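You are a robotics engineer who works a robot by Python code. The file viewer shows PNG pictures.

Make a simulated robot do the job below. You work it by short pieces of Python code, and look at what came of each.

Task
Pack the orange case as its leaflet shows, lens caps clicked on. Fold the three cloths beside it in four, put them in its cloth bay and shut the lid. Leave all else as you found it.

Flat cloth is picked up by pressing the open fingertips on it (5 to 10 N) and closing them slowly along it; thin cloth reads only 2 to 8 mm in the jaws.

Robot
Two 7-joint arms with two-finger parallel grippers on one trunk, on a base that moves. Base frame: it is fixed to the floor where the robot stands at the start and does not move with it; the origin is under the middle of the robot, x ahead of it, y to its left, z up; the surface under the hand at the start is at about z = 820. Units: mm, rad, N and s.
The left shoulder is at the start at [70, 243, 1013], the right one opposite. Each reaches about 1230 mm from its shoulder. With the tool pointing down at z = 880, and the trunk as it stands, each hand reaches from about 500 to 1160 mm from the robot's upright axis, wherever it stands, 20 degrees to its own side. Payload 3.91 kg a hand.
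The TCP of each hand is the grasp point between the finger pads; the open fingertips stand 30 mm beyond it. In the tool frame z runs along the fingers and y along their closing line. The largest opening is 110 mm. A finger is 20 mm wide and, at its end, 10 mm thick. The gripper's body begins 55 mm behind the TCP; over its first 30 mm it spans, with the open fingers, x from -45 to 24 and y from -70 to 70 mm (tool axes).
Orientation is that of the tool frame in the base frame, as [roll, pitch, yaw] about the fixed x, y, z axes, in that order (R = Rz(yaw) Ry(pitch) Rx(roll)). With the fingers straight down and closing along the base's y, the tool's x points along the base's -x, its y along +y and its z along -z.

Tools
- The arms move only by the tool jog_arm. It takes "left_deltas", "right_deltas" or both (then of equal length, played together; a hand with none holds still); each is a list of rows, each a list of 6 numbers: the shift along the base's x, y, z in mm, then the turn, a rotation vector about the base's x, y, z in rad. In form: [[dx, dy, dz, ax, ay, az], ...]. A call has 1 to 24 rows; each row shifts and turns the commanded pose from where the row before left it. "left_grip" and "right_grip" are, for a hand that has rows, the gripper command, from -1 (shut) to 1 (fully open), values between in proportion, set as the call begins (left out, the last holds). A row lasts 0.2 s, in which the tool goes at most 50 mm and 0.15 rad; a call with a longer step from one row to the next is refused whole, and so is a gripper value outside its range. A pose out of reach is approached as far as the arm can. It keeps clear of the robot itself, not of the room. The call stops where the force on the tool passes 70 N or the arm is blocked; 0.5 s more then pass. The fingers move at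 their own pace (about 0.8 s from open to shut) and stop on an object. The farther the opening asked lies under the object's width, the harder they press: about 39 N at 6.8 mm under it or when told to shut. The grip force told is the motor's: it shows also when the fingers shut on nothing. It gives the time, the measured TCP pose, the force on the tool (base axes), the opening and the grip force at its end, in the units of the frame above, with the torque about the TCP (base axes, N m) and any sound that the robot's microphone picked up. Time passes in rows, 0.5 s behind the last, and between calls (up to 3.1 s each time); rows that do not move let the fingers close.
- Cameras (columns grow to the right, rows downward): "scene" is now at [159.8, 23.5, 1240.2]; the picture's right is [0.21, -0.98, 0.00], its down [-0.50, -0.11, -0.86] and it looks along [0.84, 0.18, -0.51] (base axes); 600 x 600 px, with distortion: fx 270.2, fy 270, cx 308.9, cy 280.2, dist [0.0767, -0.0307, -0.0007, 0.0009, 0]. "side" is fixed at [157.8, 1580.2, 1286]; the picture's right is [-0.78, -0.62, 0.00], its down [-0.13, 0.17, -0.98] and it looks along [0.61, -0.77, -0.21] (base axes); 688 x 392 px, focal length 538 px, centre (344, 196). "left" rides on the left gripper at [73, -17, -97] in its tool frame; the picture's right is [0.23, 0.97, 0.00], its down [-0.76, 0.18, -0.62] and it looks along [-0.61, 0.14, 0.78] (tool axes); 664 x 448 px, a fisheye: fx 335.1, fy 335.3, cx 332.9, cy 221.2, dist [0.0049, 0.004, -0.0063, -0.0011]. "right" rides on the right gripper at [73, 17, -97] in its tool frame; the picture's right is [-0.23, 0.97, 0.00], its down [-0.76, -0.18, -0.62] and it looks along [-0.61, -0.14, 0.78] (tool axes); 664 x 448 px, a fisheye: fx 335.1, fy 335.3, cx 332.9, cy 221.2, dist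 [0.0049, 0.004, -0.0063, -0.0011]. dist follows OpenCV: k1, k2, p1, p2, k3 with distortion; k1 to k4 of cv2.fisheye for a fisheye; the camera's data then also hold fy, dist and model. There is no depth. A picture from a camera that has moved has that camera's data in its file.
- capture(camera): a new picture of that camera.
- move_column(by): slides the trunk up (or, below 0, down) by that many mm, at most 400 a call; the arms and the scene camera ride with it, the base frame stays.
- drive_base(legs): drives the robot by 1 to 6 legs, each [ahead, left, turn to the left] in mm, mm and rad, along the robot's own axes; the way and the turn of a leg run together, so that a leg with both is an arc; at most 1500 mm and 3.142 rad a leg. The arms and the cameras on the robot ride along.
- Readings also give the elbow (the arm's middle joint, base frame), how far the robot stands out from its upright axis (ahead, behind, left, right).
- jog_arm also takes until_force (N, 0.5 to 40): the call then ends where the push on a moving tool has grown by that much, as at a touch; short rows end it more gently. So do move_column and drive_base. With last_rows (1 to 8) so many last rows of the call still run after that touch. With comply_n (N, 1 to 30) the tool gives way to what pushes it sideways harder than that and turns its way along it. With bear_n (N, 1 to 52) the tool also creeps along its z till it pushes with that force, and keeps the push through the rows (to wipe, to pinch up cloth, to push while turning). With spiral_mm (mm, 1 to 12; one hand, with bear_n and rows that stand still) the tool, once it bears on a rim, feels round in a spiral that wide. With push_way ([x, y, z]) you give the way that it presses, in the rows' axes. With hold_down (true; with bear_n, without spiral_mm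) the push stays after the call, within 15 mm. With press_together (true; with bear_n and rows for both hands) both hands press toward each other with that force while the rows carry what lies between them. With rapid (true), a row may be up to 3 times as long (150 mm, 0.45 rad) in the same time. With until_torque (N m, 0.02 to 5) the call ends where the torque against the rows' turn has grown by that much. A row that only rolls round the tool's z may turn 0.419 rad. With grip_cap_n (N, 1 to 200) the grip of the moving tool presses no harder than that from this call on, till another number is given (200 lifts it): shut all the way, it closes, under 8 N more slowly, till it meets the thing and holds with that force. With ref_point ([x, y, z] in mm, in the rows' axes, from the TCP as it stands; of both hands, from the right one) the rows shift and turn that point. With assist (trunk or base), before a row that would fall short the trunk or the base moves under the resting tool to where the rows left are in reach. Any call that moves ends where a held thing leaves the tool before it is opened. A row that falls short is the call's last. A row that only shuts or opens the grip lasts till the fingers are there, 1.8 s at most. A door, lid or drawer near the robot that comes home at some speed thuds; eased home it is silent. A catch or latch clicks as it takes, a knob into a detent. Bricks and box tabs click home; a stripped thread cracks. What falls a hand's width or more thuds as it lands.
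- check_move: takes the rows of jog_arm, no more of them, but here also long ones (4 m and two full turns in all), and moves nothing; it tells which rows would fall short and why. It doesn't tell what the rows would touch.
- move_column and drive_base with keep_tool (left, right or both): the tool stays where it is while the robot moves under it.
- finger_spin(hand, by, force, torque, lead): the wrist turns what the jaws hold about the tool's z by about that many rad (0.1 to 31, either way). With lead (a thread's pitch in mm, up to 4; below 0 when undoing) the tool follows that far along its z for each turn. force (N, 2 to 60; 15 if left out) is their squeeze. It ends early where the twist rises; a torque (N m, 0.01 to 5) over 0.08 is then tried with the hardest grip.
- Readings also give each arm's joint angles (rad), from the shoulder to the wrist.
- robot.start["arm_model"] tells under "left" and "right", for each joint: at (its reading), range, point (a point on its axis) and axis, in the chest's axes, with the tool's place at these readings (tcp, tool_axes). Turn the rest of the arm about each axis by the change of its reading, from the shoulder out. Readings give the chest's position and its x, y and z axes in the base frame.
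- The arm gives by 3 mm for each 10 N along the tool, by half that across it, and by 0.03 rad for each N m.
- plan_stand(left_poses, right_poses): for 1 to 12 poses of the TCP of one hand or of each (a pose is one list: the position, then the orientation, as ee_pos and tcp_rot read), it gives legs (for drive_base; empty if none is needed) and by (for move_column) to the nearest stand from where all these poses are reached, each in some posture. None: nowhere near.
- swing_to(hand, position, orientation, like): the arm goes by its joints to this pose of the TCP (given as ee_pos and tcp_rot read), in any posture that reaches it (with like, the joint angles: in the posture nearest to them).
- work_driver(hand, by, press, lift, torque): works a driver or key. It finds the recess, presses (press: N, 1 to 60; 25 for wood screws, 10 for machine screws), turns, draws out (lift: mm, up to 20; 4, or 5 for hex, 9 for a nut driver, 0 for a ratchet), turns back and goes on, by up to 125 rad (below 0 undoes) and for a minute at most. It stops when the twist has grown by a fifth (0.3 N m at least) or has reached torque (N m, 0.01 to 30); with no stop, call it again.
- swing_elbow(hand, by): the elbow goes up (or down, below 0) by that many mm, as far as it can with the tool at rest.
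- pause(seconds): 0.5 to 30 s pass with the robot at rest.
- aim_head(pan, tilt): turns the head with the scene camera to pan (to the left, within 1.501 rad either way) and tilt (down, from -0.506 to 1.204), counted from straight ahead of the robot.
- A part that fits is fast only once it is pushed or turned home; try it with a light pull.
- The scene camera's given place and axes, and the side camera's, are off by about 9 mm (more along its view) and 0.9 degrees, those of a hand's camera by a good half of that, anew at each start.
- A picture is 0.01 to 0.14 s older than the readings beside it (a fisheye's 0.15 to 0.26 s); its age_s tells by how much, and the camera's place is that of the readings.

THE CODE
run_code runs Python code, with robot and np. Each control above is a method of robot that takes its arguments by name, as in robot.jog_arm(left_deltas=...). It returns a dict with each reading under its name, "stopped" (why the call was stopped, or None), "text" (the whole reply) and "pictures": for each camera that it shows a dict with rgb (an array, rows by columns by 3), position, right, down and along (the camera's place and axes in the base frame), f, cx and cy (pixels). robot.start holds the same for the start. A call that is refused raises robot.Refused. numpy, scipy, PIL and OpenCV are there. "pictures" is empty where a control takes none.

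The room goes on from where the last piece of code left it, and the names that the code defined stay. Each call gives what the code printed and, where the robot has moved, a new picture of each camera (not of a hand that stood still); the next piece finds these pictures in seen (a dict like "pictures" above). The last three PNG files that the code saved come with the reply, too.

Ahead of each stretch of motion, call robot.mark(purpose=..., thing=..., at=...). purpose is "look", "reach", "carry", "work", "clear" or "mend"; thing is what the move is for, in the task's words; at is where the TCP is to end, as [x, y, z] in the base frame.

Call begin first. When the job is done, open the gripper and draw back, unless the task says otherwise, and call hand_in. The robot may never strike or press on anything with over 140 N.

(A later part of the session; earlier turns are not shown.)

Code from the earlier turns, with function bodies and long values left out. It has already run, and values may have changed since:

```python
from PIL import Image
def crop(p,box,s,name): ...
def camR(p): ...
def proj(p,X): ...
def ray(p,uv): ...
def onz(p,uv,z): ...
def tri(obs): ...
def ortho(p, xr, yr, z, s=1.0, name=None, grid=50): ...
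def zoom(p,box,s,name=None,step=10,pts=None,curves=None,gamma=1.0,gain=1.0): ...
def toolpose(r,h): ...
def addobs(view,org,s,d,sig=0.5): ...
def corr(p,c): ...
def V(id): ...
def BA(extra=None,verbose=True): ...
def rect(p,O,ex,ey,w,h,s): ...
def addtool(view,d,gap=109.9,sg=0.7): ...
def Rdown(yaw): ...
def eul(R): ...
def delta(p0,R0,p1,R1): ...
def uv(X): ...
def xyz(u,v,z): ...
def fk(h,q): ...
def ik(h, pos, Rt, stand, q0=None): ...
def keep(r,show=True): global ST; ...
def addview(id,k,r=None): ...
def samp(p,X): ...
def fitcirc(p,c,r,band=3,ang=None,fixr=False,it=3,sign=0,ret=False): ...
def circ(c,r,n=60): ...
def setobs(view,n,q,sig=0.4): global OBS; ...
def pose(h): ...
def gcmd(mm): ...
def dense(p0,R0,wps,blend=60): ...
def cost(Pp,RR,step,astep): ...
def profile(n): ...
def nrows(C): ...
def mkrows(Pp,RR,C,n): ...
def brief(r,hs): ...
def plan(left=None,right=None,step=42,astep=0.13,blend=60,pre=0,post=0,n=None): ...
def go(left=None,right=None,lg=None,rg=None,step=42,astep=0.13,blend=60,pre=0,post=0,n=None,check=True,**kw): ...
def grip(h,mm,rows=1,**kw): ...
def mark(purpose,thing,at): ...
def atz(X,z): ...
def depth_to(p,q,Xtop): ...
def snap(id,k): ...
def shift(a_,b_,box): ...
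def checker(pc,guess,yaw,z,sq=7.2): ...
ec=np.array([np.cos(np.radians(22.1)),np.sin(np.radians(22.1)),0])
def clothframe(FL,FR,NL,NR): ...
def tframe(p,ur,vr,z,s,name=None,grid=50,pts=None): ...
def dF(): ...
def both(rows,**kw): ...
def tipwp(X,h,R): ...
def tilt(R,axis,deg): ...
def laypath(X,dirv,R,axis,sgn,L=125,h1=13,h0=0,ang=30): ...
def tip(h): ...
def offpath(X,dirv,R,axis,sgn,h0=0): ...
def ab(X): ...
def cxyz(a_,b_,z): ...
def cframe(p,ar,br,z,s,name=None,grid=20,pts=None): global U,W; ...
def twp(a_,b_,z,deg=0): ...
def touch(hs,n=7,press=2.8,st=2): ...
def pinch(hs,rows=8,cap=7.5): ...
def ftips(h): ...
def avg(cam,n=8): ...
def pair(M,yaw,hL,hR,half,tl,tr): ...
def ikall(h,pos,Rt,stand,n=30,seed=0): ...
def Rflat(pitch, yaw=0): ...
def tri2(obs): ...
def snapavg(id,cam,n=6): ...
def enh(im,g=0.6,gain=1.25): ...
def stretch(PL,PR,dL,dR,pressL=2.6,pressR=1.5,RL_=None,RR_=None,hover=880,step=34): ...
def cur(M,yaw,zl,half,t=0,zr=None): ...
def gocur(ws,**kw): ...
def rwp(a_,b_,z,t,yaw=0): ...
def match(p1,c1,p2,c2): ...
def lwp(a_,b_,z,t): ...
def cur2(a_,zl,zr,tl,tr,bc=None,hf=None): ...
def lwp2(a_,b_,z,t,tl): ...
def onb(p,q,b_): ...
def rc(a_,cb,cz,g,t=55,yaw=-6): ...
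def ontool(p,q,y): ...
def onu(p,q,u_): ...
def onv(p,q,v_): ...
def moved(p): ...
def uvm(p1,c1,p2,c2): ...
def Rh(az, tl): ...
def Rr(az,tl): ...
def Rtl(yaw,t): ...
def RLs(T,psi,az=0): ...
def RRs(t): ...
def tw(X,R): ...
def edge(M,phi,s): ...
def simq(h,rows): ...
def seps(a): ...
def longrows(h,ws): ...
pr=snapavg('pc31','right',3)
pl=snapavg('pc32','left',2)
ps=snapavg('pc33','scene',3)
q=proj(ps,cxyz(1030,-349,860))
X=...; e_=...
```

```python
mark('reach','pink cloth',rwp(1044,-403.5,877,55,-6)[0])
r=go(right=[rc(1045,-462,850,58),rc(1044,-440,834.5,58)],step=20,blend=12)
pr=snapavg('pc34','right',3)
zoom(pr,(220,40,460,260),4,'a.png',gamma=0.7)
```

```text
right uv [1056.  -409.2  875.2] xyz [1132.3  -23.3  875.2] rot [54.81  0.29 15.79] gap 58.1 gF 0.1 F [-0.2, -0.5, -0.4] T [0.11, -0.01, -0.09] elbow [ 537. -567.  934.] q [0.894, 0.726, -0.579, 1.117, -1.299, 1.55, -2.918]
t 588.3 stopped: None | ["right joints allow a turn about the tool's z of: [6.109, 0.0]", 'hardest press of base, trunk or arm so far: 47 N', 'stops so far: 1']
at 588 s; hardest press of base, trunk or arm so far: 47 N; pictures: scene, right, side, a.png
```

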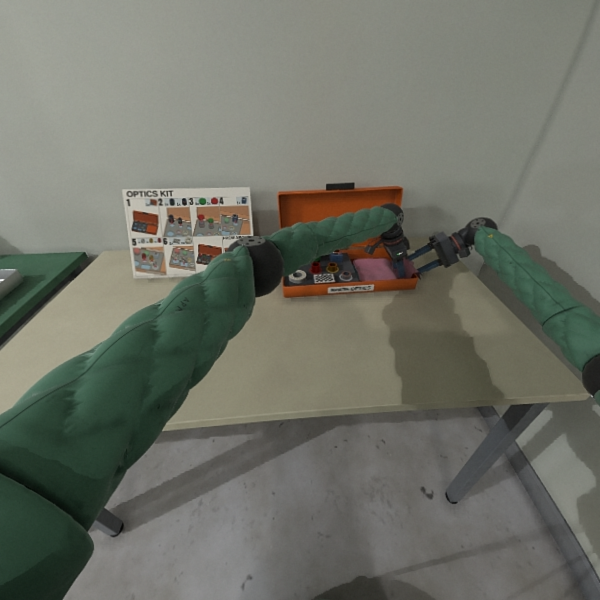

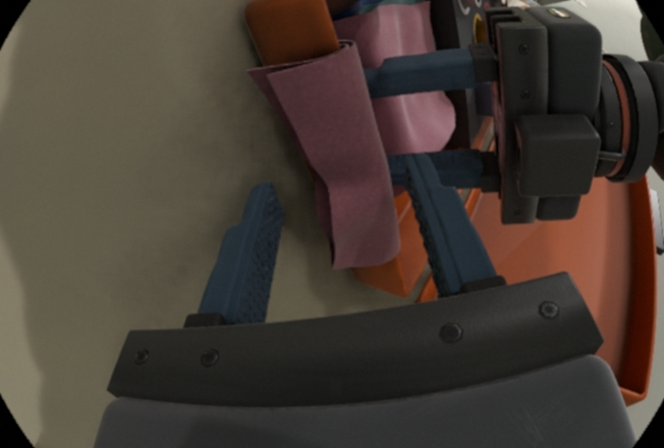

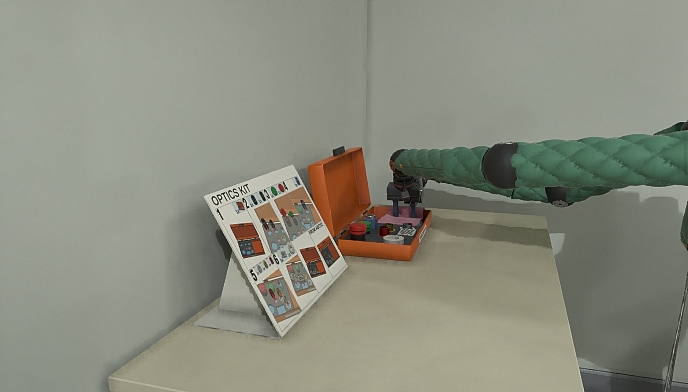

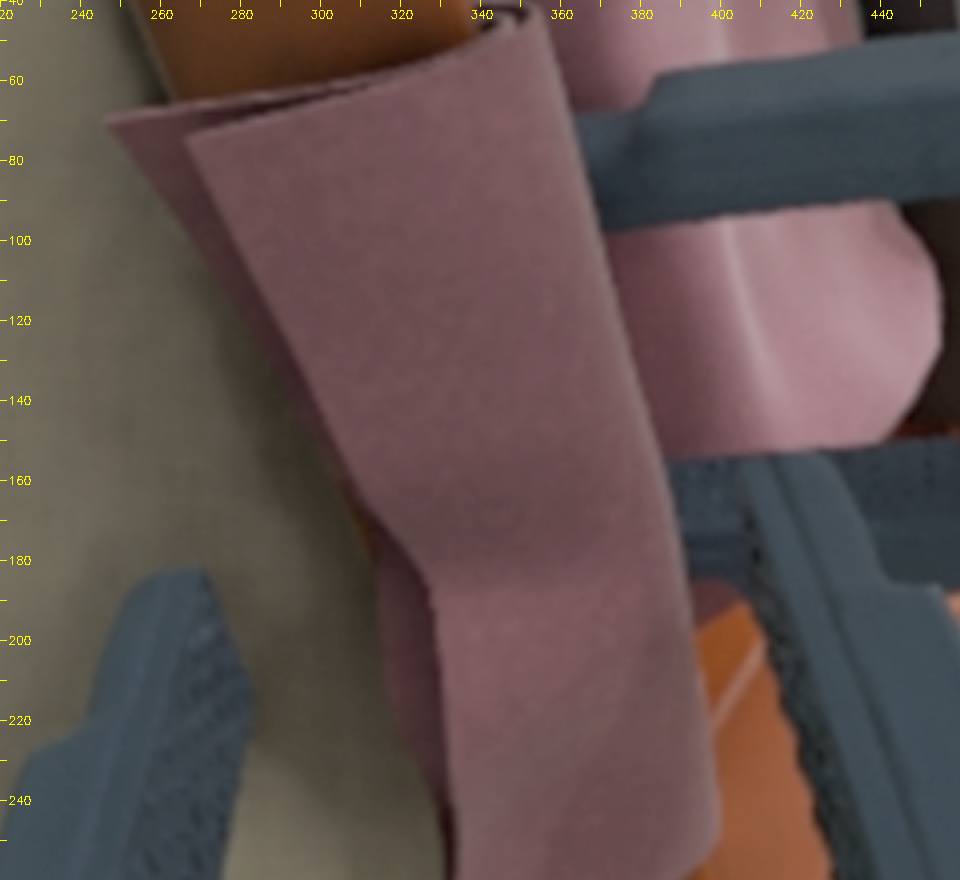

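```python
p1=V('pc31'); p2=V('pc34')
for n_,a_,b_ in [('near low',(292,25.5),(246,70)),('near top',(304,25),(266.5,74.5)),('top kink',(337,111),(328,188))]:
    X,e_=tri2([(p1,a_),(p2,b_)]); print(n_,ab(X).round(1),e_)
c2=np.array([(312,170),(314.5,185),(314.5,200),(317,215),(322,228),(330,244)],float); t_=np.linspace(0,5,100); C2=np.stack([np.interp(t_,range(6),c2[:,k]) for k in range(2)],-1)
for q in [(328,105),(328.5,115),(329,130),(332,145)]:
    res=[tri2([(p1,q),(p2,q2)]) for q2 in C2]; i=int(np.argmin([e_[0] for X,e_ in res])); print(q,C2[i].round(1),ab(res[i][0]).round(1),res[i][1])
print([ab(x).round(0) for x in ftips('right')])
```

```text
near low [ 985.5 -419.5  826.6] [0.1, 0.1]
near top [ 985.1 -429.5  849.7] [0.4, 0.4]
top kink [1050.4 -418.4  845. ] [0.7, 0.7]
(328, 105) [314.5 192. ] [1038.4 -433.   853.1] [0.0, 0.0]
(328.5, 115) [314.5 198. ] [1049.7 -426.6  843.6] [0.0, 0.0]
(329, 130) [316.9 214.7] [1062.2 -426.5  839.6] [0.1, 0.1]
(332, 145) [315.3 204.8] [1110.2 -381.9  785.3] [0.0, 0.0]
[array([1051., -441.,  834.]), array([1050., -447.,  826.]), array([1055., -408.,  882.]), array([1056., -402.,  890.]), array([1031., -439.,  834.]), array([1030., -444.,  826.]), array([1035., -405.,  882.]), array([1036., -400.,  890.])]
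at 588 s; hardest press of base, trunk or arm so far: 47 N; pictures: none, as the robot has not moved
```

```python
ps=snapavg('pc35','scene',8); pr=snapavg('pc36','right',4)
pts=[cxyz(985,-430,840),cxyz(985,-419.5,826.6),cxyz(985,-430,850),cxyz(960,-407,820.4),cxyz(960,-407,863)]
zoom(ps,(400,255,440,295),22,'a.png',step=2,gamma=0.7,pts=proj(ps,np.array(pts)))
print(proj(ps,np.array(pts)).round(1))
zoom(pr,(220,40,460,280),4,'b.png',gamma=0.6,curves=[proj(pr,np.array([cxyz(a_,-407,z) for a_,z in [(975,820.4),(1020,820.4),(1060,820.4),(1100,820.4),(1160,820.4),(1160,863),(1100,863),(1060,863),(1020,863),(975,863)]]))])
print(ab(pr['position']))
```

```text
[[420.1 278.5]
 [416.1 281.9]
 [420.8 276.1]
 [415.1 288.1]
 [418.  277.8]]
[ 955.18 -506.49  943.27]
at 588 s; hardest press of base, trunk or arm so far: 47 N; pictures: a.png, b.png
```

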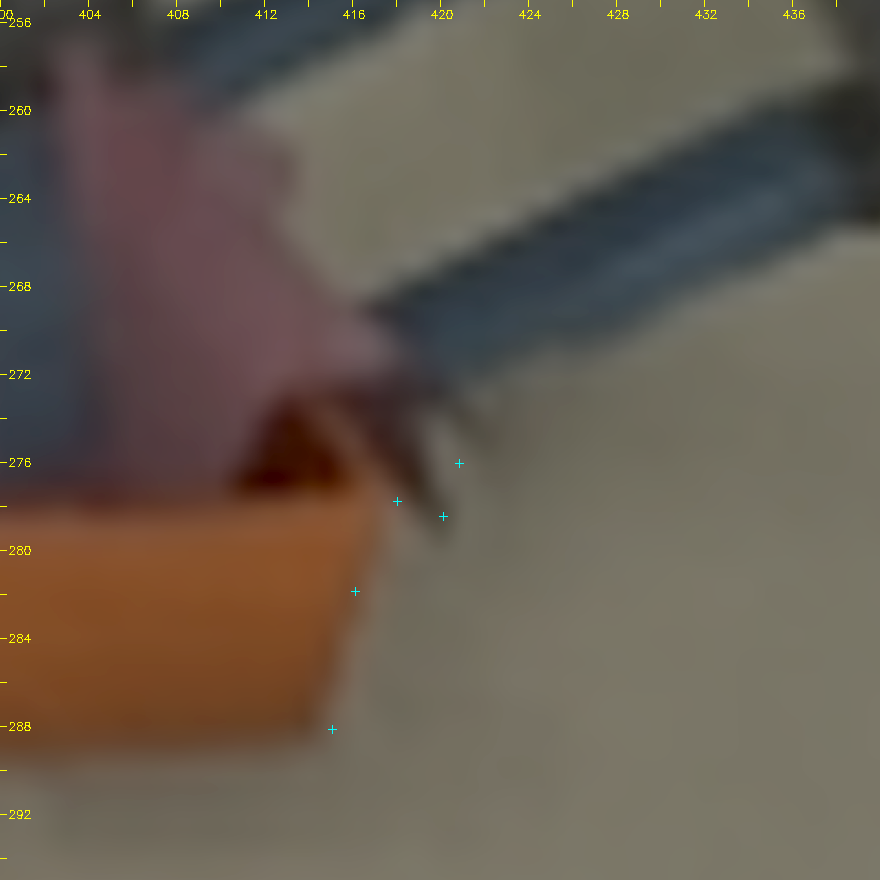

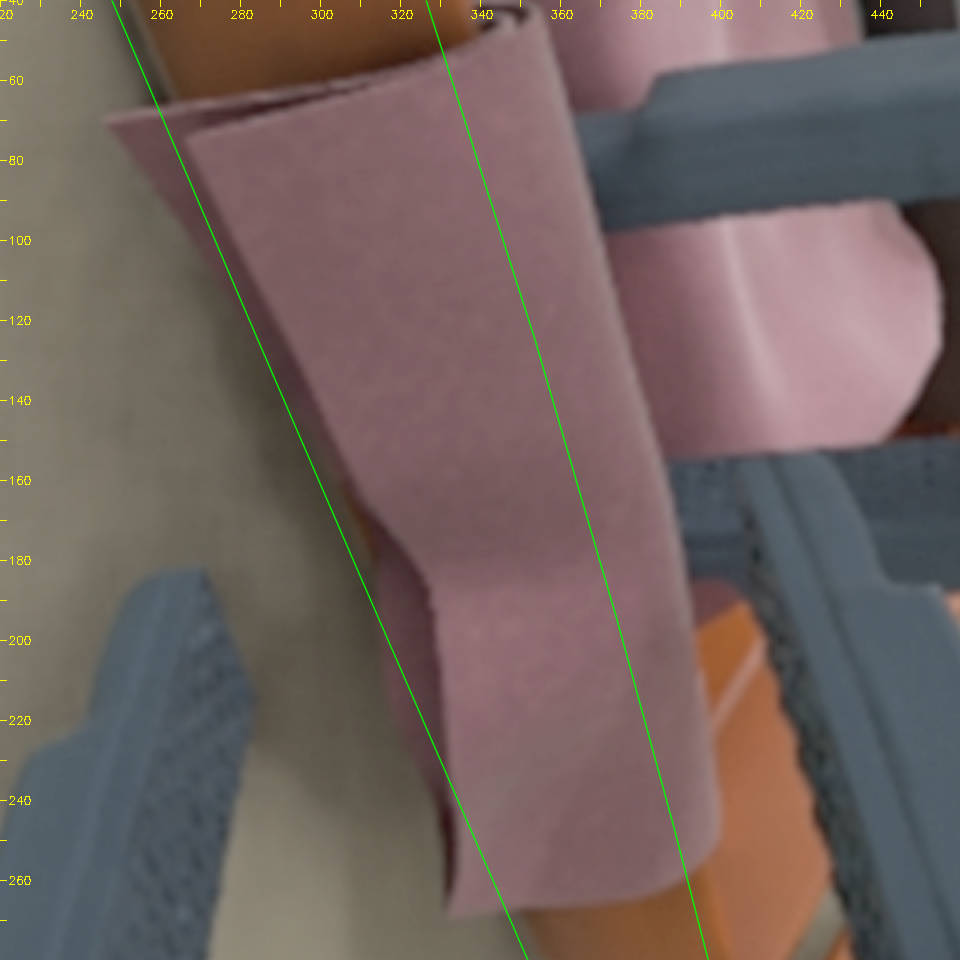

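```python
r=go(right=[rc(1044,-432,832.5,58),rc(1044,-414,832.5,58),rc(1044,-415,843,58),rc(1044,-419,852,58)],step=7,blend=3)
pr=snapavg('pc37','right',3); ps=snapavg('pc38','scene',4)
zoom(pr,(180,40,460,300),3.5,'a.png',gamma=0.7)
zoom(ps,(385,240,445,295),14,'b.png',step=5,gamma=0.7)
```

```text
right uv [1056.6 -388.7  893.7] xyz [1125.8   -3.9  893.7] rot [55.27  0.   16.19] gap 58.1 gF 0.2 F [0.0, -0.6, -0.3] T [0.12, -0.01, -0.07] elbow [ 542. -564.  936.] q [0.902, 0.721, -0.581, 1.155, -1.295, 1.541, -2.88]
t 590.4 stopped: None | ["right joints allow a turn about the tool's z of: [6.109, 0.0]", 'hardest press of base, trunk or arm so far: 47 N', 'stops so far: 1']
at 590 s; hardest press of base, trunk or arm so far: 47 N; pictures: scene, right, side, a.png, b.png
```

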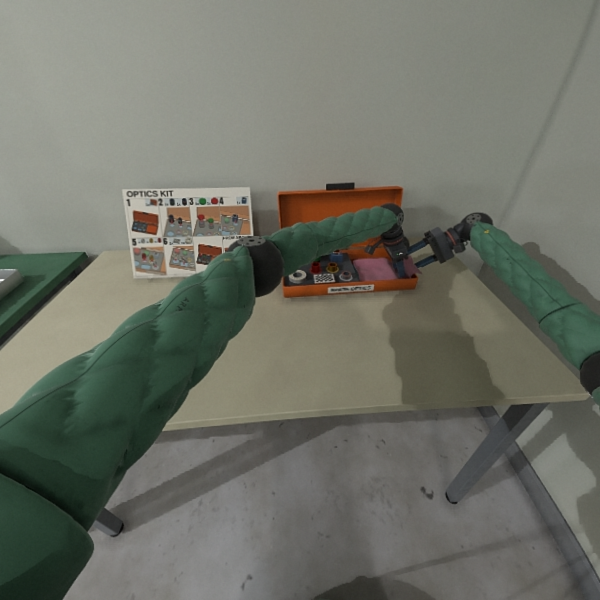

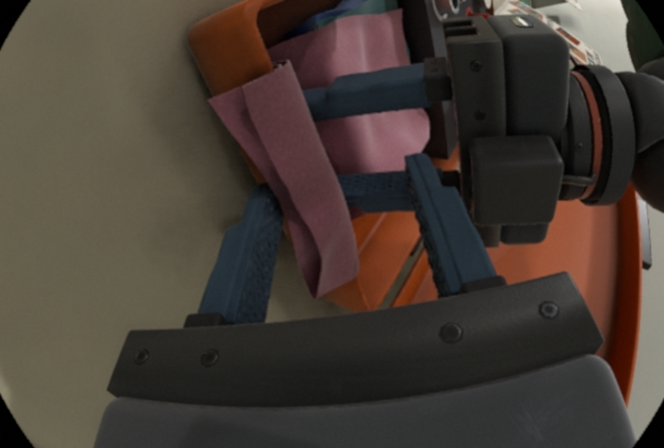

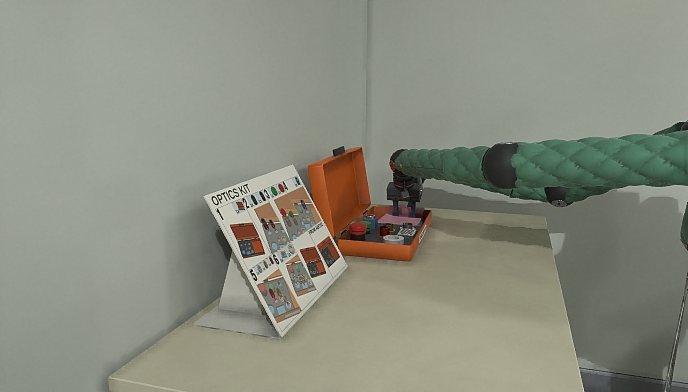

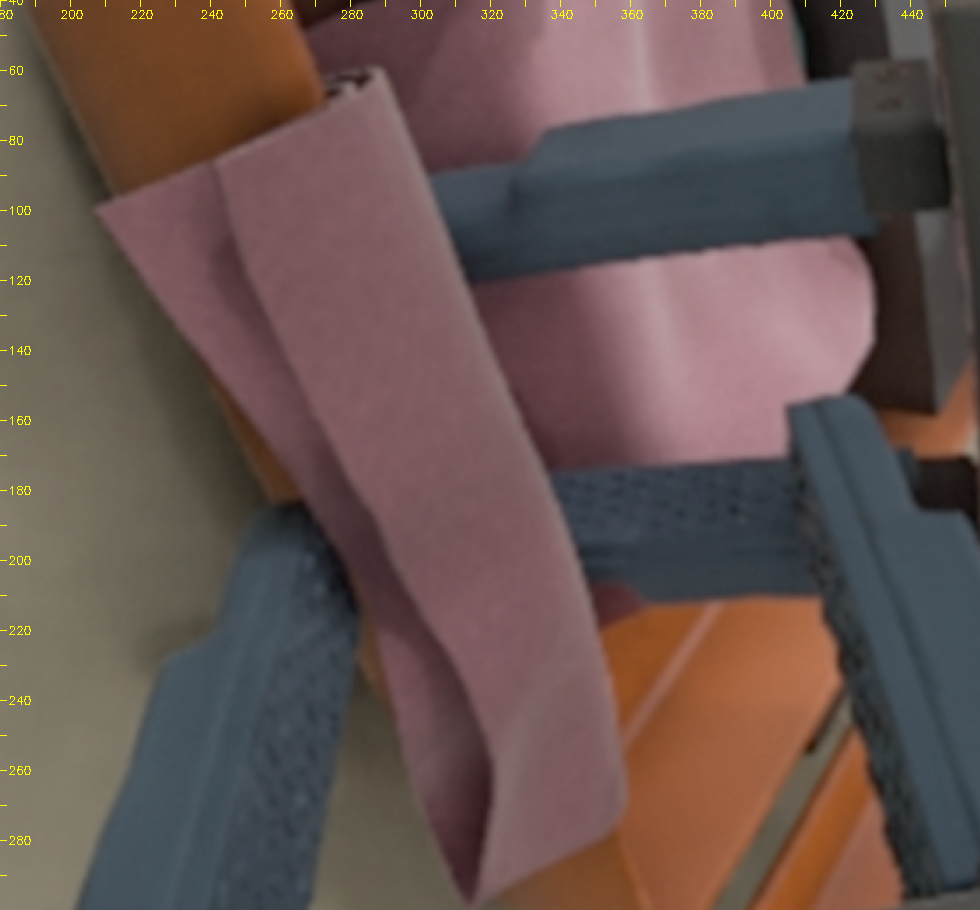

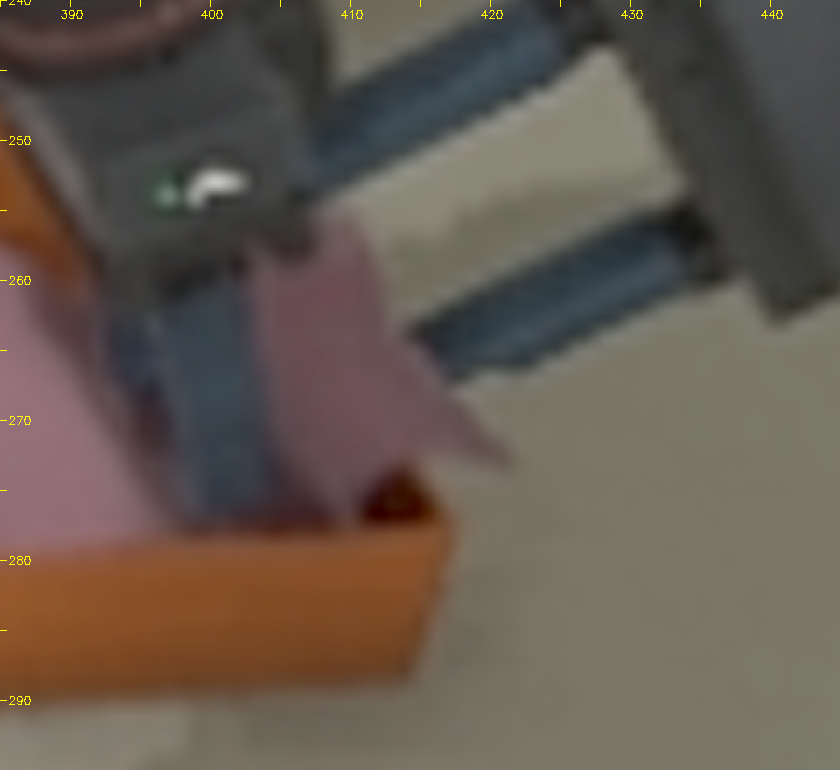

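```python
print(ab(pr['position']))
for n_,a_,b_ in [('near low',(207,99.5),(421.8,273.5)),('far corner',(314.5,298),(410,255))]:
    X,e_=tri2([(pr,a_),(ps,b_)]); print(n_,ab(X).round(1),e_)
def ona(p,q,a_):
    d_=ray(p,np.array([q],float))[0]; t=(a_-p['position']@ec)/(d_@ec); return p['position']+t*d_
for n_,q in [('near top corner',(241,86)),('near crest',(289,60)),('near rim',(272,68))]:
    print(n_,ab(ona(pr,q,986)).round(1),ab(ona(pr,q,989)).round(1))
for n_,q in [('low mid',(279,203)),('top mid',(291,200)),('crest mid',(340,185))]:
    print(n_,[ab(ona(pr,q,a_)).round(0) for a_ in (1034,1039,1044,1049,1054)])
print([ab(x).round(0) for x in ftips('right')]); print(proj(pr,np.array(ftips('right'))).round())
pl=snapavg('pc39','left',3); Image.fromarray(enh(pl['rgb'])).save('a.png')
pd=snapavg('pc40','side',6); q=proj(pd,cxyz(1044,-405,865)); zoom(pd,(q[0]-30,q[1]-25,q[0]+30,q[1]+20),16,'b.png',step=5,gamma=0.7)
```

```text
[ 956.49 -487.07  960.97]
near low [ 984.3 -430.5  860.6] [0.5, 0.5]
far corner [1096.  -434.4  864.4] [0.0, 0.0]
near top corner [ 986.  -418.2  863.9] [ 989.  -411.2  854.1]
near crest [ 986.  -397.4  869.8] [ 989.  -388.3  860.5]
near rim [ 986.  -404.1  866.7] [ 989.  -395.6  857.2]
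low mid [array([1034., -427.,  866.]), array([1039., -423.,  860.]), array([1044., -420.,  854.]), array([1049., -416.,  848.]), array([1054., -412.,  842.])]
top mid [array([1034., -424.,  870.]), array([1039., -420.,  865.]), array([1044., -416.,  859.]), array([1049., -412.,  853.]), array([1054., -408.,  847.])]
crest mid [array([1034., -411.,  886.]), array([1039., -406.,  881.]), array([1044., -401.,  877.]), array([1049., -396.,  872.]), array([1054., -391.,  867.])]
[array([1052., -420.,  853.]), array([1052., -426.,  845.]), array([1056., -387.,  900.]), array([1056., -382.,  909.]), array([1033., -418.,  853.]), array([1032., -424.,  845.]), array([1036., -385.,  900.]), array([1037., -379.,  909.])]
[[283. 216.]
 [264. 220.]
 [406. 194.]
 [427. 190.]
 [269. 181.]
 [249. 186.]
 [401. 156.]
 [424. 152.]]
at 590 s; hardest press of base, trunk or arm so far: 47 N; pictures: a.png, b.png
```

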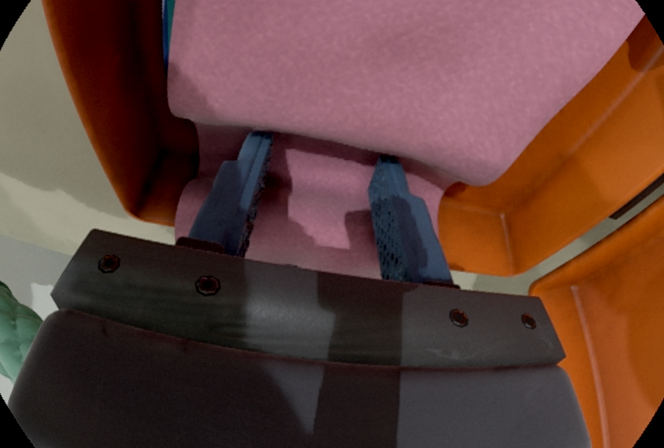

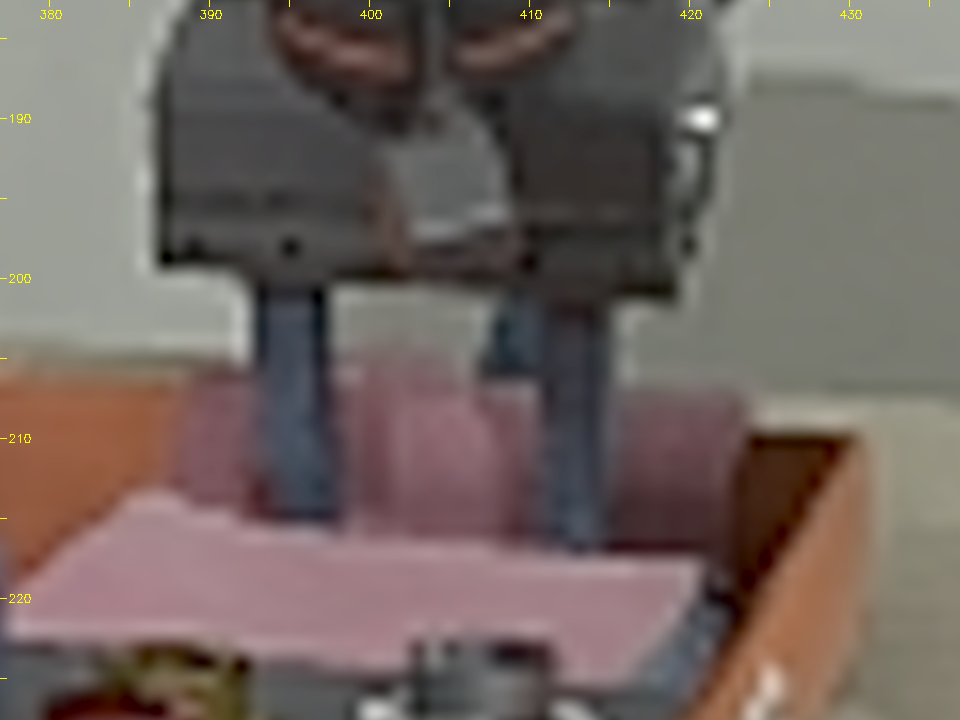

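```python
r=go(right=[rc(1044,-424,860,58)],step=5)
r=go(right=[rc(1044,-424,871,36)],rg=36,step=8)
pr=snapavg('pc41','right',3); ps=snapavg('pc42','scene',4)
zoom(pr,(180,40,460,300),3.5,'a.png',gamma=0.7)
zoom(ps,(385,240,445,295),14,'b.png',step=5,gamma=0.7)
```

```text
right uv [1056.7 -393.8  900.7] xyz [1127.7   -8.6  900.7] rot [55.27  0.   16.19] gap 58.1 gF 0.1 F [-0.2, -0.5, -0.5] T [0.14, -0.01, -0.08] elbow [ 542. -567.  939.] q [0.909, 0.724, -0.579, 1.152, -1.292, 1.55, -2.88]
t 591.1 stopped: None | ["right joints allow a turn about the tool's z of: [6.109, 0.0]", 'hardest press of base, trunk or arm so far: 47 N', 'stops so far: 1']
right uv [1056.8 -399.3  902.6] xyz [1129.6  -13.8  902.6] rot [54.98  0.17 15.9 ] gap 38.1 gF 0.1 F [-0.1, -0.5, -0.3] T [0.11, -0.02, -0.08] elbow [ 541. -568.  942.] q [0.915, 0.73, -0.581, 1.148, -1.292, 1.555, -2.875]
t 592.3 stopped: None | ["right joints allow a turn about the tool's z of: [6.109, 0.0]", 'hardest press of base, trunk or arm so far: 47 N', 'stops so far: 1']
at 592 s; hardest press of base, trunk or arm so far: 47 N; pictures: scene, right, side, a.png, b.png
```

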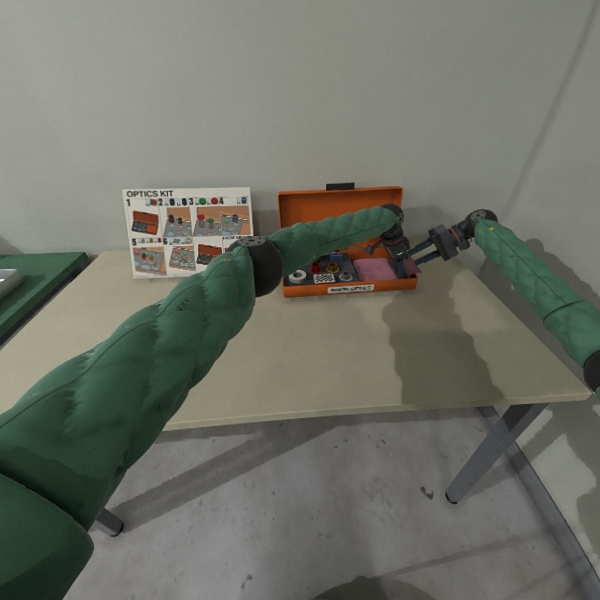

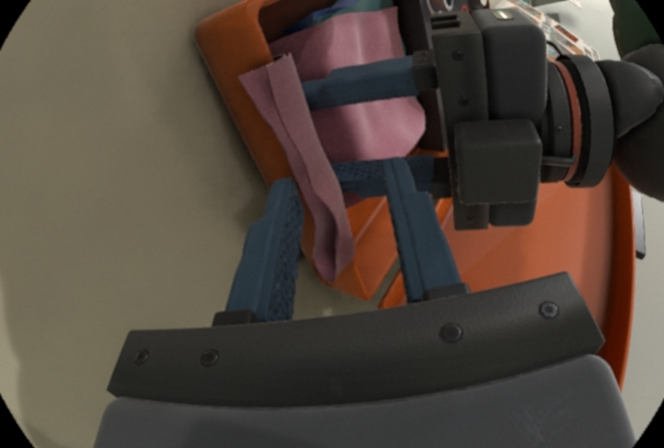

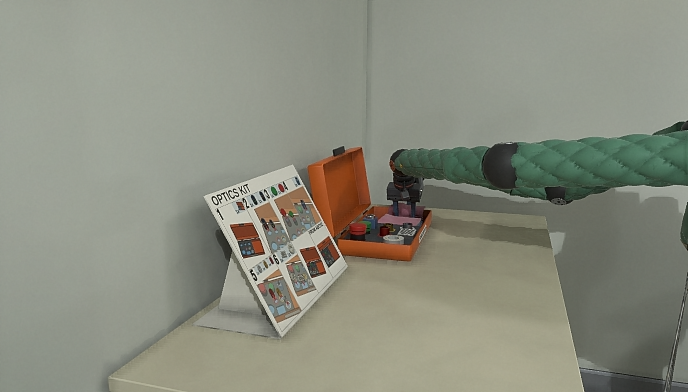

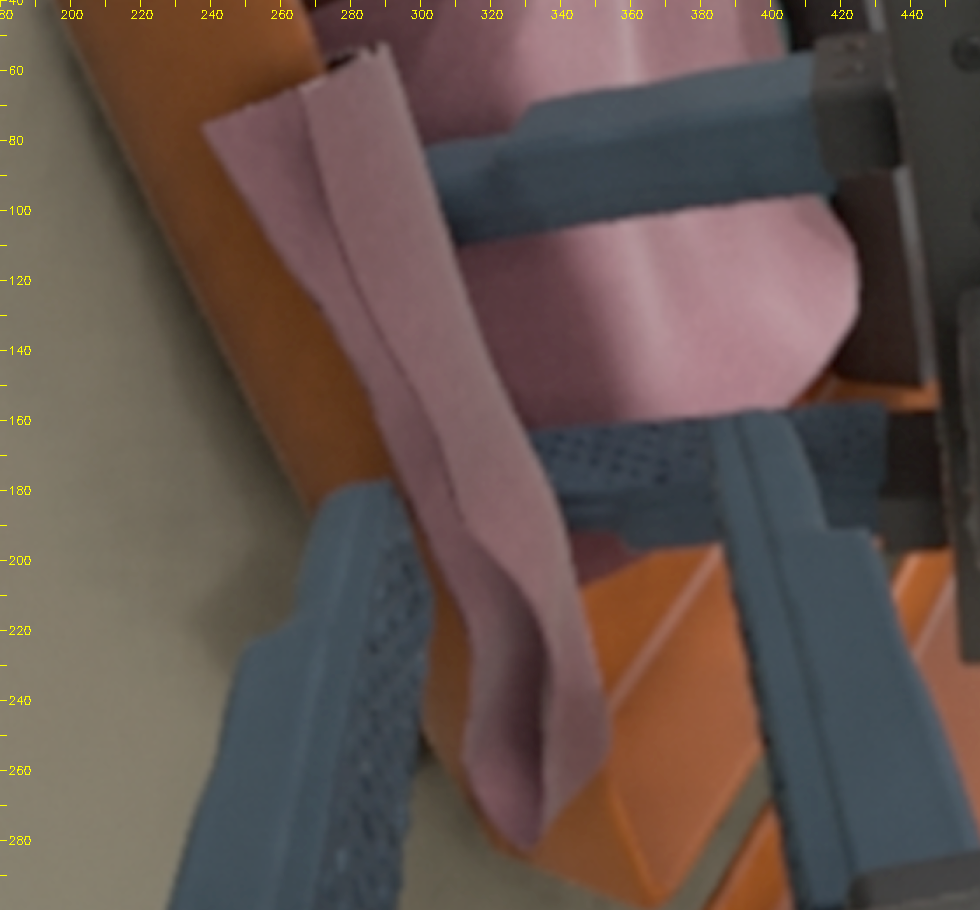

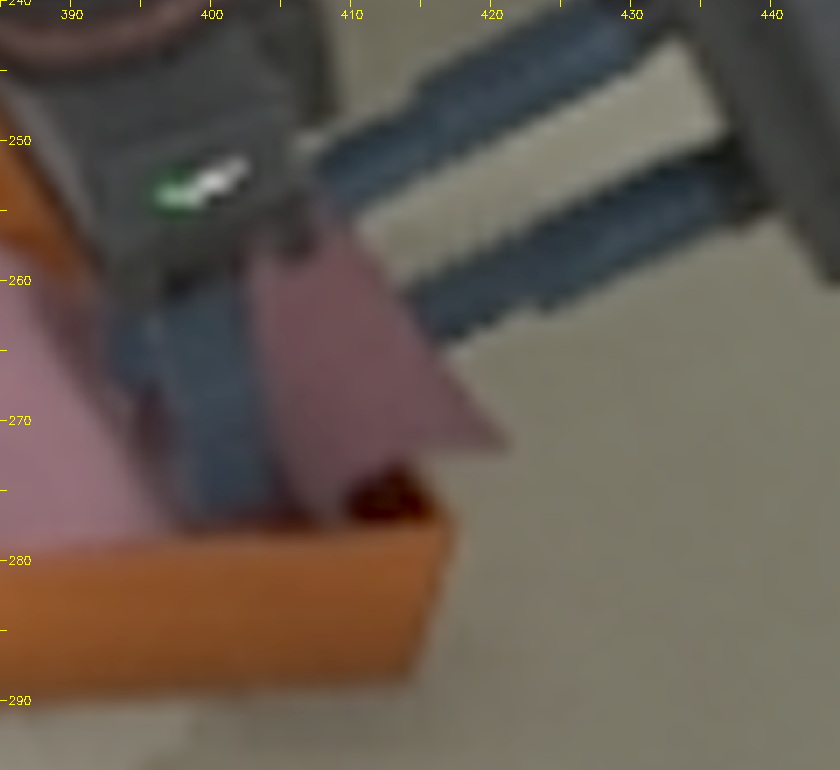

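```python
print(ab(pr['position']))
for n_,a_,b_ in [('near low',(237.5,76),(421.5,272.3)),('far corner',(331,282),(408,251.5))]:
    X,e_=tri2([(pr,a_),(ps,b_)]); print(n_,ab(X).round(1),e_)
for n_,q in [('low mid',(300,195)),('top mid',(313,192)),('crest mid',(339,185))]:
    print(n_,[ab(ona(pr,q,a_)).round(0) for a_ in (1034,1039,1044,1049,1054)])
print([ab(x).round(0) for x in ftips('right')])
cs=np.array([(410,255),(413,260),(416,264.5),(419,268.5),(421.5,272.3)],float); t_=np.linspace(0,4,100); C2=np.stack([np.interp(t_,range(5),cs[:,k]) for k in range(2)],-1)
for q in [(270,125),(287,160),(300,195),(312,220)]:
    res=[tri2([(pr,q),(ps,q2)]) for q2 in C2]; i=int(np.argmin([e_[0] for X,e_ in res])); print(q,C2[i].round(1),ab(res[i][0]).round(1),res[i][1])
```

```text
[ 956.38 -497.16  970.47]
near low [ 982.5 -425.9  868.3] [0.9, 0.9]
far corner [1105.5 -429.4  871.4] [1.9, 1.9]
low mid [array([1034., -431.,  881.]), array([1039., -427.,  876.]), array([1044., -423.,  870.]), array([1049., -419.,  864.]), array([1054., -414.,  858.])]
top mid [array([1034., -428.,  886.]), array([1039., -424.,  880.]), array([1044., -420.,  875.]), array([1049., -415.,  870.]), array([1054., -411.,  864.])]
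crest mid [array([1034., -422.,  895.]), array([1039., -417.,  890.]), array([1044., -412.,  885.]), array([1049., -407.,  880.]), array([1054., -403.,  875.])]
[array([1053., -425.,  870.]), array([1052., -431.,  862.]), array([1055., -404.,  901.]), array([1056., -398.,  909.]), array([1033., -423.,  870.]), array([1032., -429.,  862.]), array([1035., -401.,  901.]), array([1036., -396.,  909.])]
(270, 125) [418.  267.2] [1005.9 -423.8  872.3] [0.1, 0.1]
(287, 160) [415.8 264.2] [1023.2 -423.6  872.7] [0.1, 0.1]
(300, 195) [413.9 261.3] [1041.9 -424.7  872.3] [0.0, 0.0]
(312, 220) [412.3 258.8] [1057.1 -425.2  872.9] [0.1, 0.1]
at 592 s; hardest press of base, trunk or arm so far: 47 N; pictures: none, as the robot has not moved
```

```python
r=go(right=[rc(1044,-422,866,38),rc(1044,-414,865.5,38),rc(1044,-408.5,869.5,38)],step=4,blend=2)
pr=snapavg('pc43','right',3); ps=snapavg('pc44','scene',4)
zoom(pr,(180,40,460,320),3.3,'a.png',gamma=0.7)
zoom(ps,(385,240,445,295),14,'b.png',step=5,gamma=0.7)
print([ab(x).round(0) for x in ftips('right')])
```

```text
right uv [1055.7 -383.3  902.7] xyz [1123.1    0.9  902.7] rot [54.52 -0.17 15.9 ] gap 35.0 gF 0.0 F [0.1, -0.6, -0.4] T [0.13, 0.01, -0.06] elbow [ 541. -566.  938.] q [0.908, 0.726, -0.586, 1.18, -1.304, 1.534, -2.857]
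t 594.1 stopped: None | ["right joints allow a turn about the tool's z of: [6.109, 0.0]", 'hardest press of base, trunk or arm so far: 47 N', 'stops so far: 1']
[array([1052., -409.,  871.]), array([1052., -414.,  863.]), array([1055., -388.,  900.]), array([1055., -383.,  908.]), array([1033., -406.,  871.]), array([1032., -412.,  863.]), array([1035., -386.,  900.]), array([1035., -380.,  908.])]
at 594 s; hardest press of base, trunk or arm so far: 47 N; pictures: scene, right, side, a.png, b.png
```

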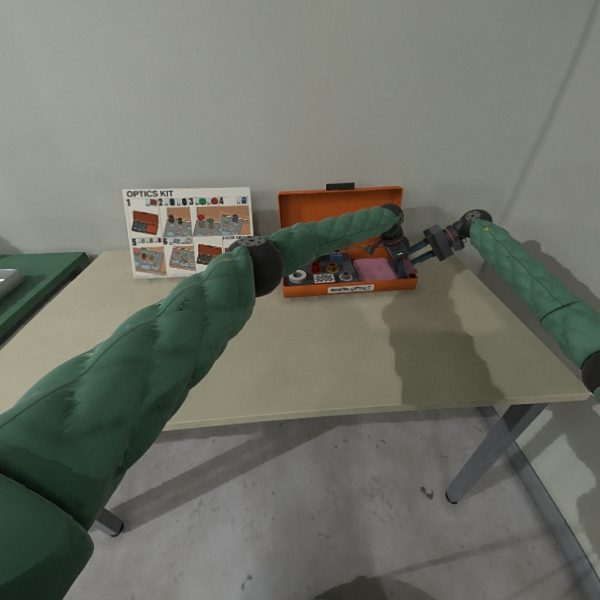

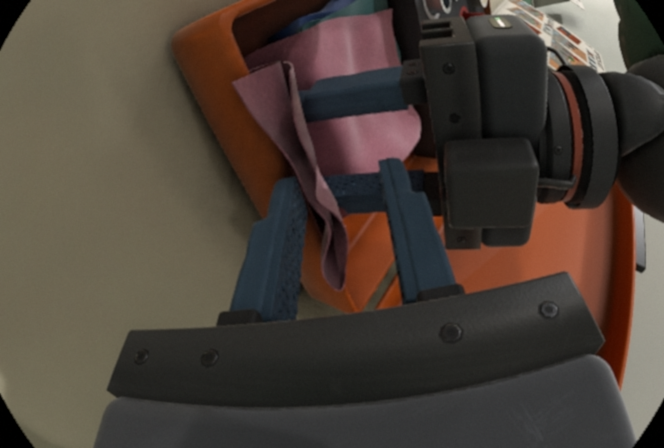

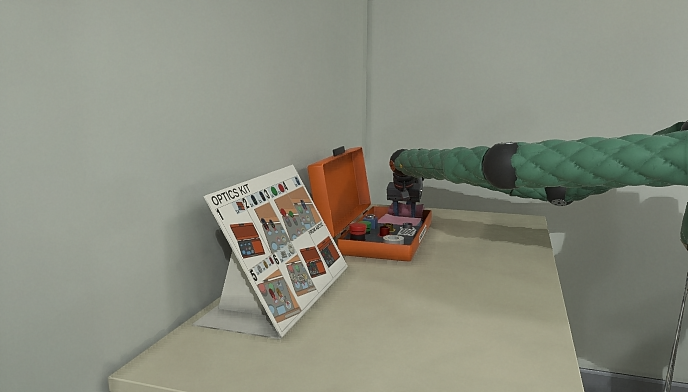

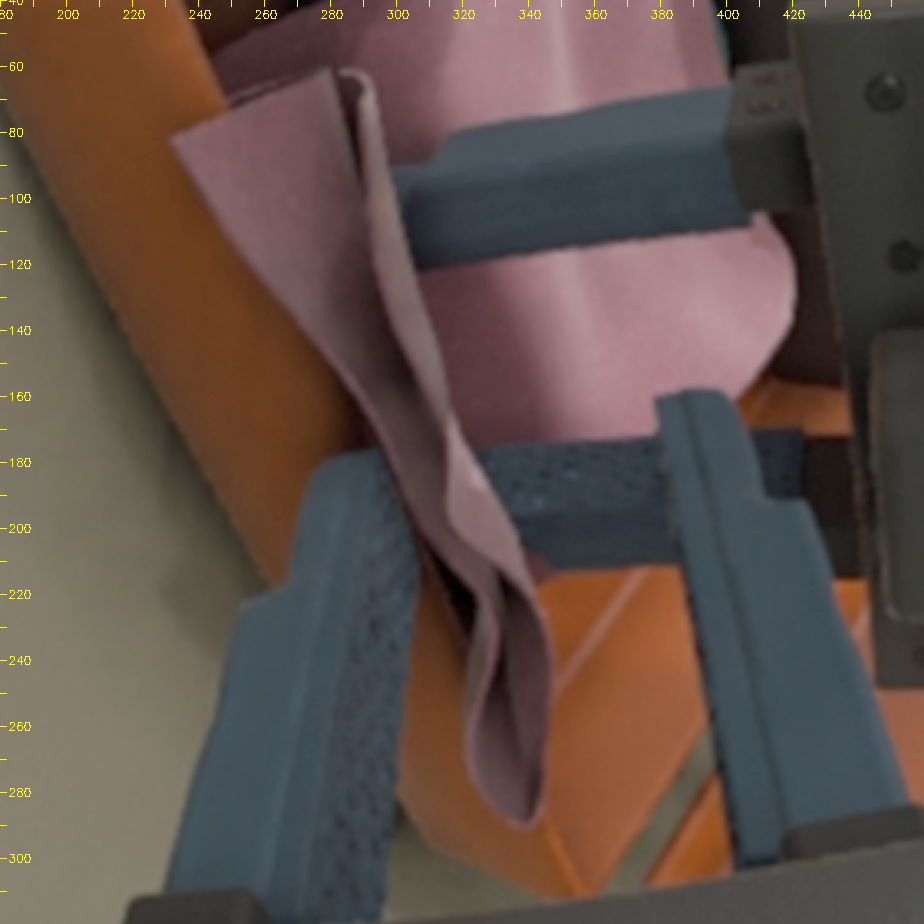

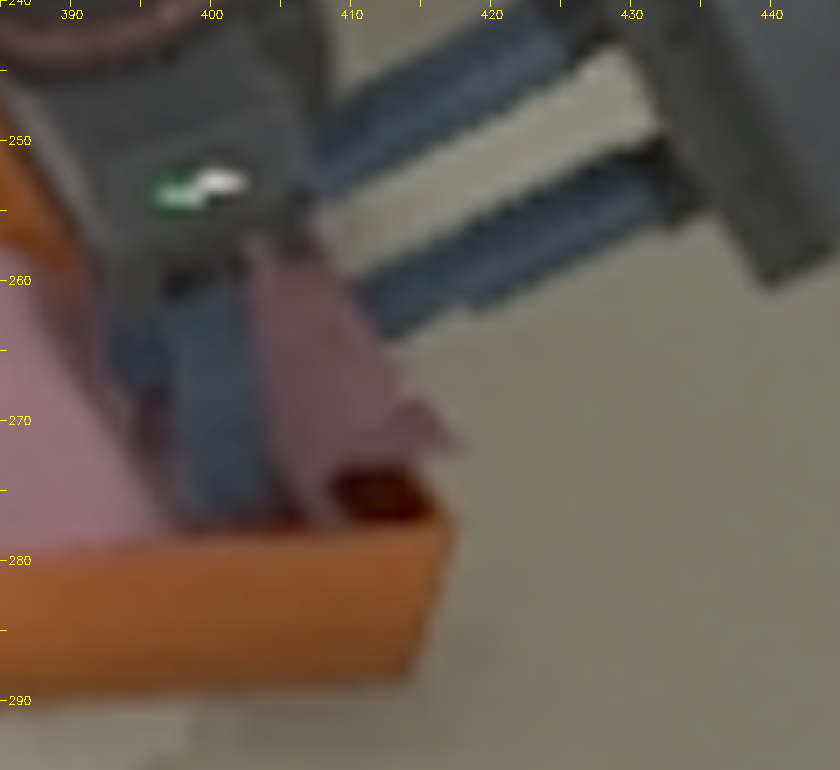

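```python
print(ab(pr['position']))
for n_,a_,b_ in [('near low',(232,82),(418,272.2)),('near top',(290,64),(415,268))]:
    X,e_=tri2([(pr,a_),(ps,b_)]); print(n_,ab(X).round(1),e_)
cs=np.array([(405,253),(407.5,257),(410,261),(413,266),(415,268.3),(418,272.2)],float); t_=np.linspace(0,5,150); C2=np.stack([np.interp(t_,range(6),cs[:,k]) for k in range(2)],-1)
p,R=pose('right')
for q in [(270,138),(292,168),(305,198),(320,218),(330,225),(300,135),(315,170),(315,195),(325,212),(337,289)]:
    res=[tri2([(pr,q),(ps,q2)]) for q2 in C2]; i=int(np.argmin([e_[0] for X,e_ in res])); print(q,C2[i].round(1),ab(res[i][0]).round(1),res[i][1],(R.T@(res[i][0]-p)).round(0))
pd=snapavg('pc45','side',6); q=proj(pd,cxyz(1044,-405,865)); zoom(pd,(q[0]-30,q[1]-25,q[0]+30,q[1]+20),16,'b.png',step=5,gamma=0.7,pts=proj(pd,np.array([cxyz(1044,-405,z) for z in (863,873,883,893)]+[cxyz(962,-405,863)])))
pl=snapavg('pc46','left',3); Image.fromarray(enh(pl['rgb'])).save('a.png')
```

```text
[ 955.26 -480.32  970.51]
near low [ 982.5 -414.1  869.5] [0.7, 0.7]
near top [ 983.6 -400.8  886.5] [0.7, 0.7]
(270, 138) [413.6 266.7] [1009.7 -410.6  872.4] [0.0, 0.0] [ 32. -20.  24.]
(292, 168) [411.4 263.4] [1025.6 -408.9  875.4] [0.1, 0.1] [ 17. -16.  25.]
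(305, 198) [409.9 260.8] [1041.5 -409.7  876. ] [0.0, 0.0] [  1. -15.  25.]
(320, 218) [408.3 258.2] [1054.2 -408.5  878.5] [0.0, 0.0] [-12. -11.  26.]
(330, 225) [407.3 256.8] [1059.6 -406.9  881.2] [0.0, 0.0] [-17.  -8.  26.]
(300, 135) [411.9 264.1] [1012.4 -403.7  881.7] [0.2, 0.2] [30. -8. 24.]
(315, 170) [410.1 261.2] [1029.  -404.2  882.6] [0.1, 0.1] [14. -7. 25.]
(315, 195) [409.4 260. ] [1041.1 -407.   879.7] [0.0, 0.0] [  1. -10.  25.]
(325, 212) [408.1 258. ] [1051.7 -406.5  881.1] [0.1, 0.1] [-9. -8. 26.]
(337, 289) [405. 253.] [1102.  -416.2  874. ] [3.0, 3.0] [-60. -17.  27.]
at 594 s; hardest press of base, trunk or arm so far: 47 N; pictures: b.png, a.png
```

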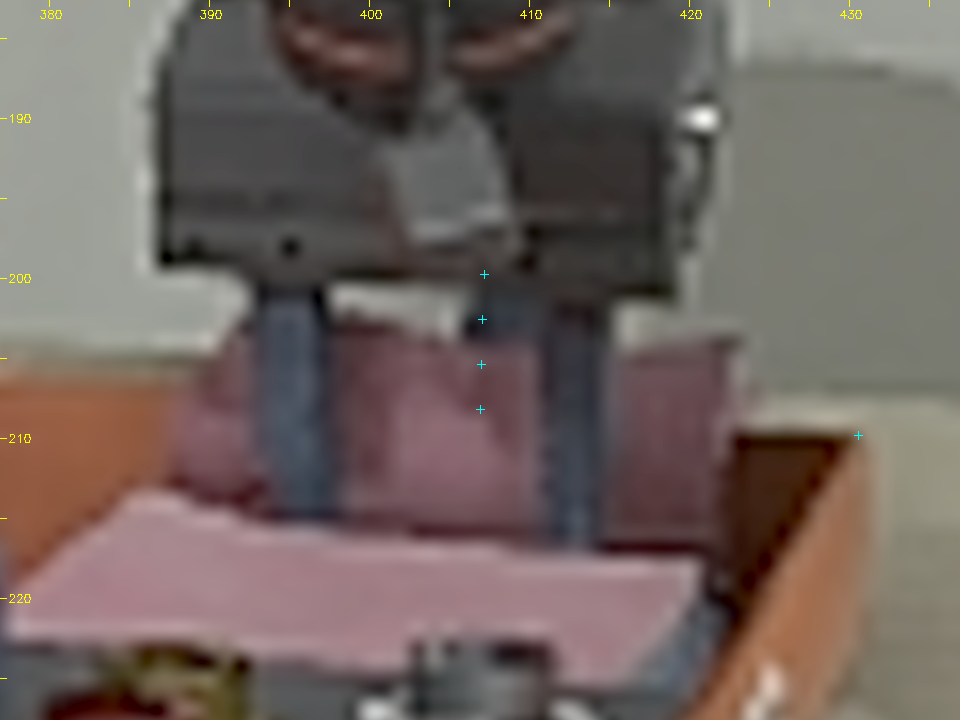

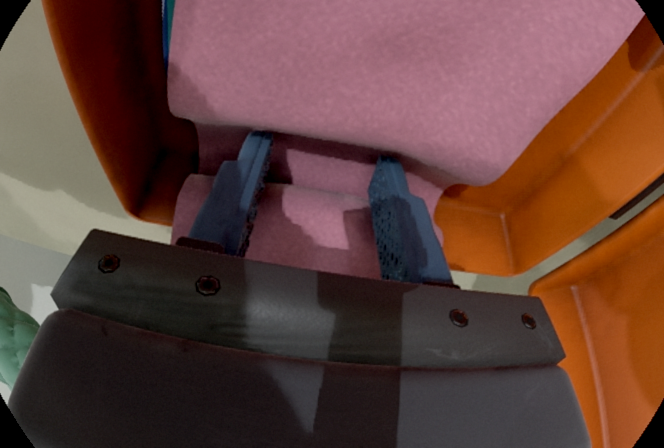

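```python
for n_,q in [('near bend',(280,61)),('near top curl',(290,63)),('near hidden',(247,72))]:
    print(n_,ab(ona(pr,q,984)).round(1),ab(ona(pr,q,987)).round(1))
nv=np.array([0.574,0.819]); av=np.array([0.819,-0.574]); t0=np.array([-407.5,871.])
t1=t0+14*nv-1*av; t2=t0+7.5*nv
r=go(right=[rc(1044,*t1,26),rc(1044,*t2,26)],rg=26,step=3,blend=1)
pr=snapavg('pc47','right',3); ps=snapavg('pc48','scene',4)
zoom(pr,(180,40,460,320),3.3,'a.png',gamma=0.7)
zoom(ps,(385,240,445,295),14,'b.png',step=5,gamma=0.7)
print([ab(x).round(0) for x in ftips('right')])
```

```text
near bend [ 984.  -396.   877.8] [ 987.  -387.2  868.1]
near top curl [ 984.  -399.7  886.2] [ 987.  -391.3  877.4]
near hidden [ 984.  -403.2  866.1] [ 987.  -395.1  855.2]
right uv [1056.9 -381.9  905.2] xyz [1123.8    2.6  905.2] rot [55.1  -0.11 16.48] gap 25.9 gF 0.1 F [0.0, -0.5, 0.0] T [0.07, -0.02, -0.06] elbow [ 544. -564.  939.] q [0.913, 0.721, -0.585, 1.169, -1.295, 1.543, -2.862]
t 595.7 stopped: None | ["right joints allow a turn about the tool's z of: [6.109, 0.0]", 'hardest press of base, trunk or arm so far: 47 N', 'stops so far: 1']
[array([1054., -404.,  877.]), array([1053., -410.,  869.]), array([1055., -390.,  899.]), array([1056., -384.,  907.]), array([1034., -402.,  877.]), array([1033., -408.,  869.]), array([1035., -388.,  899.]), array([1036., -382.,  907.])]
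at 596 s; hardest press of base, trunk or arm so far: 47 N; pictures: scene, right, side, a.png, b.png
```

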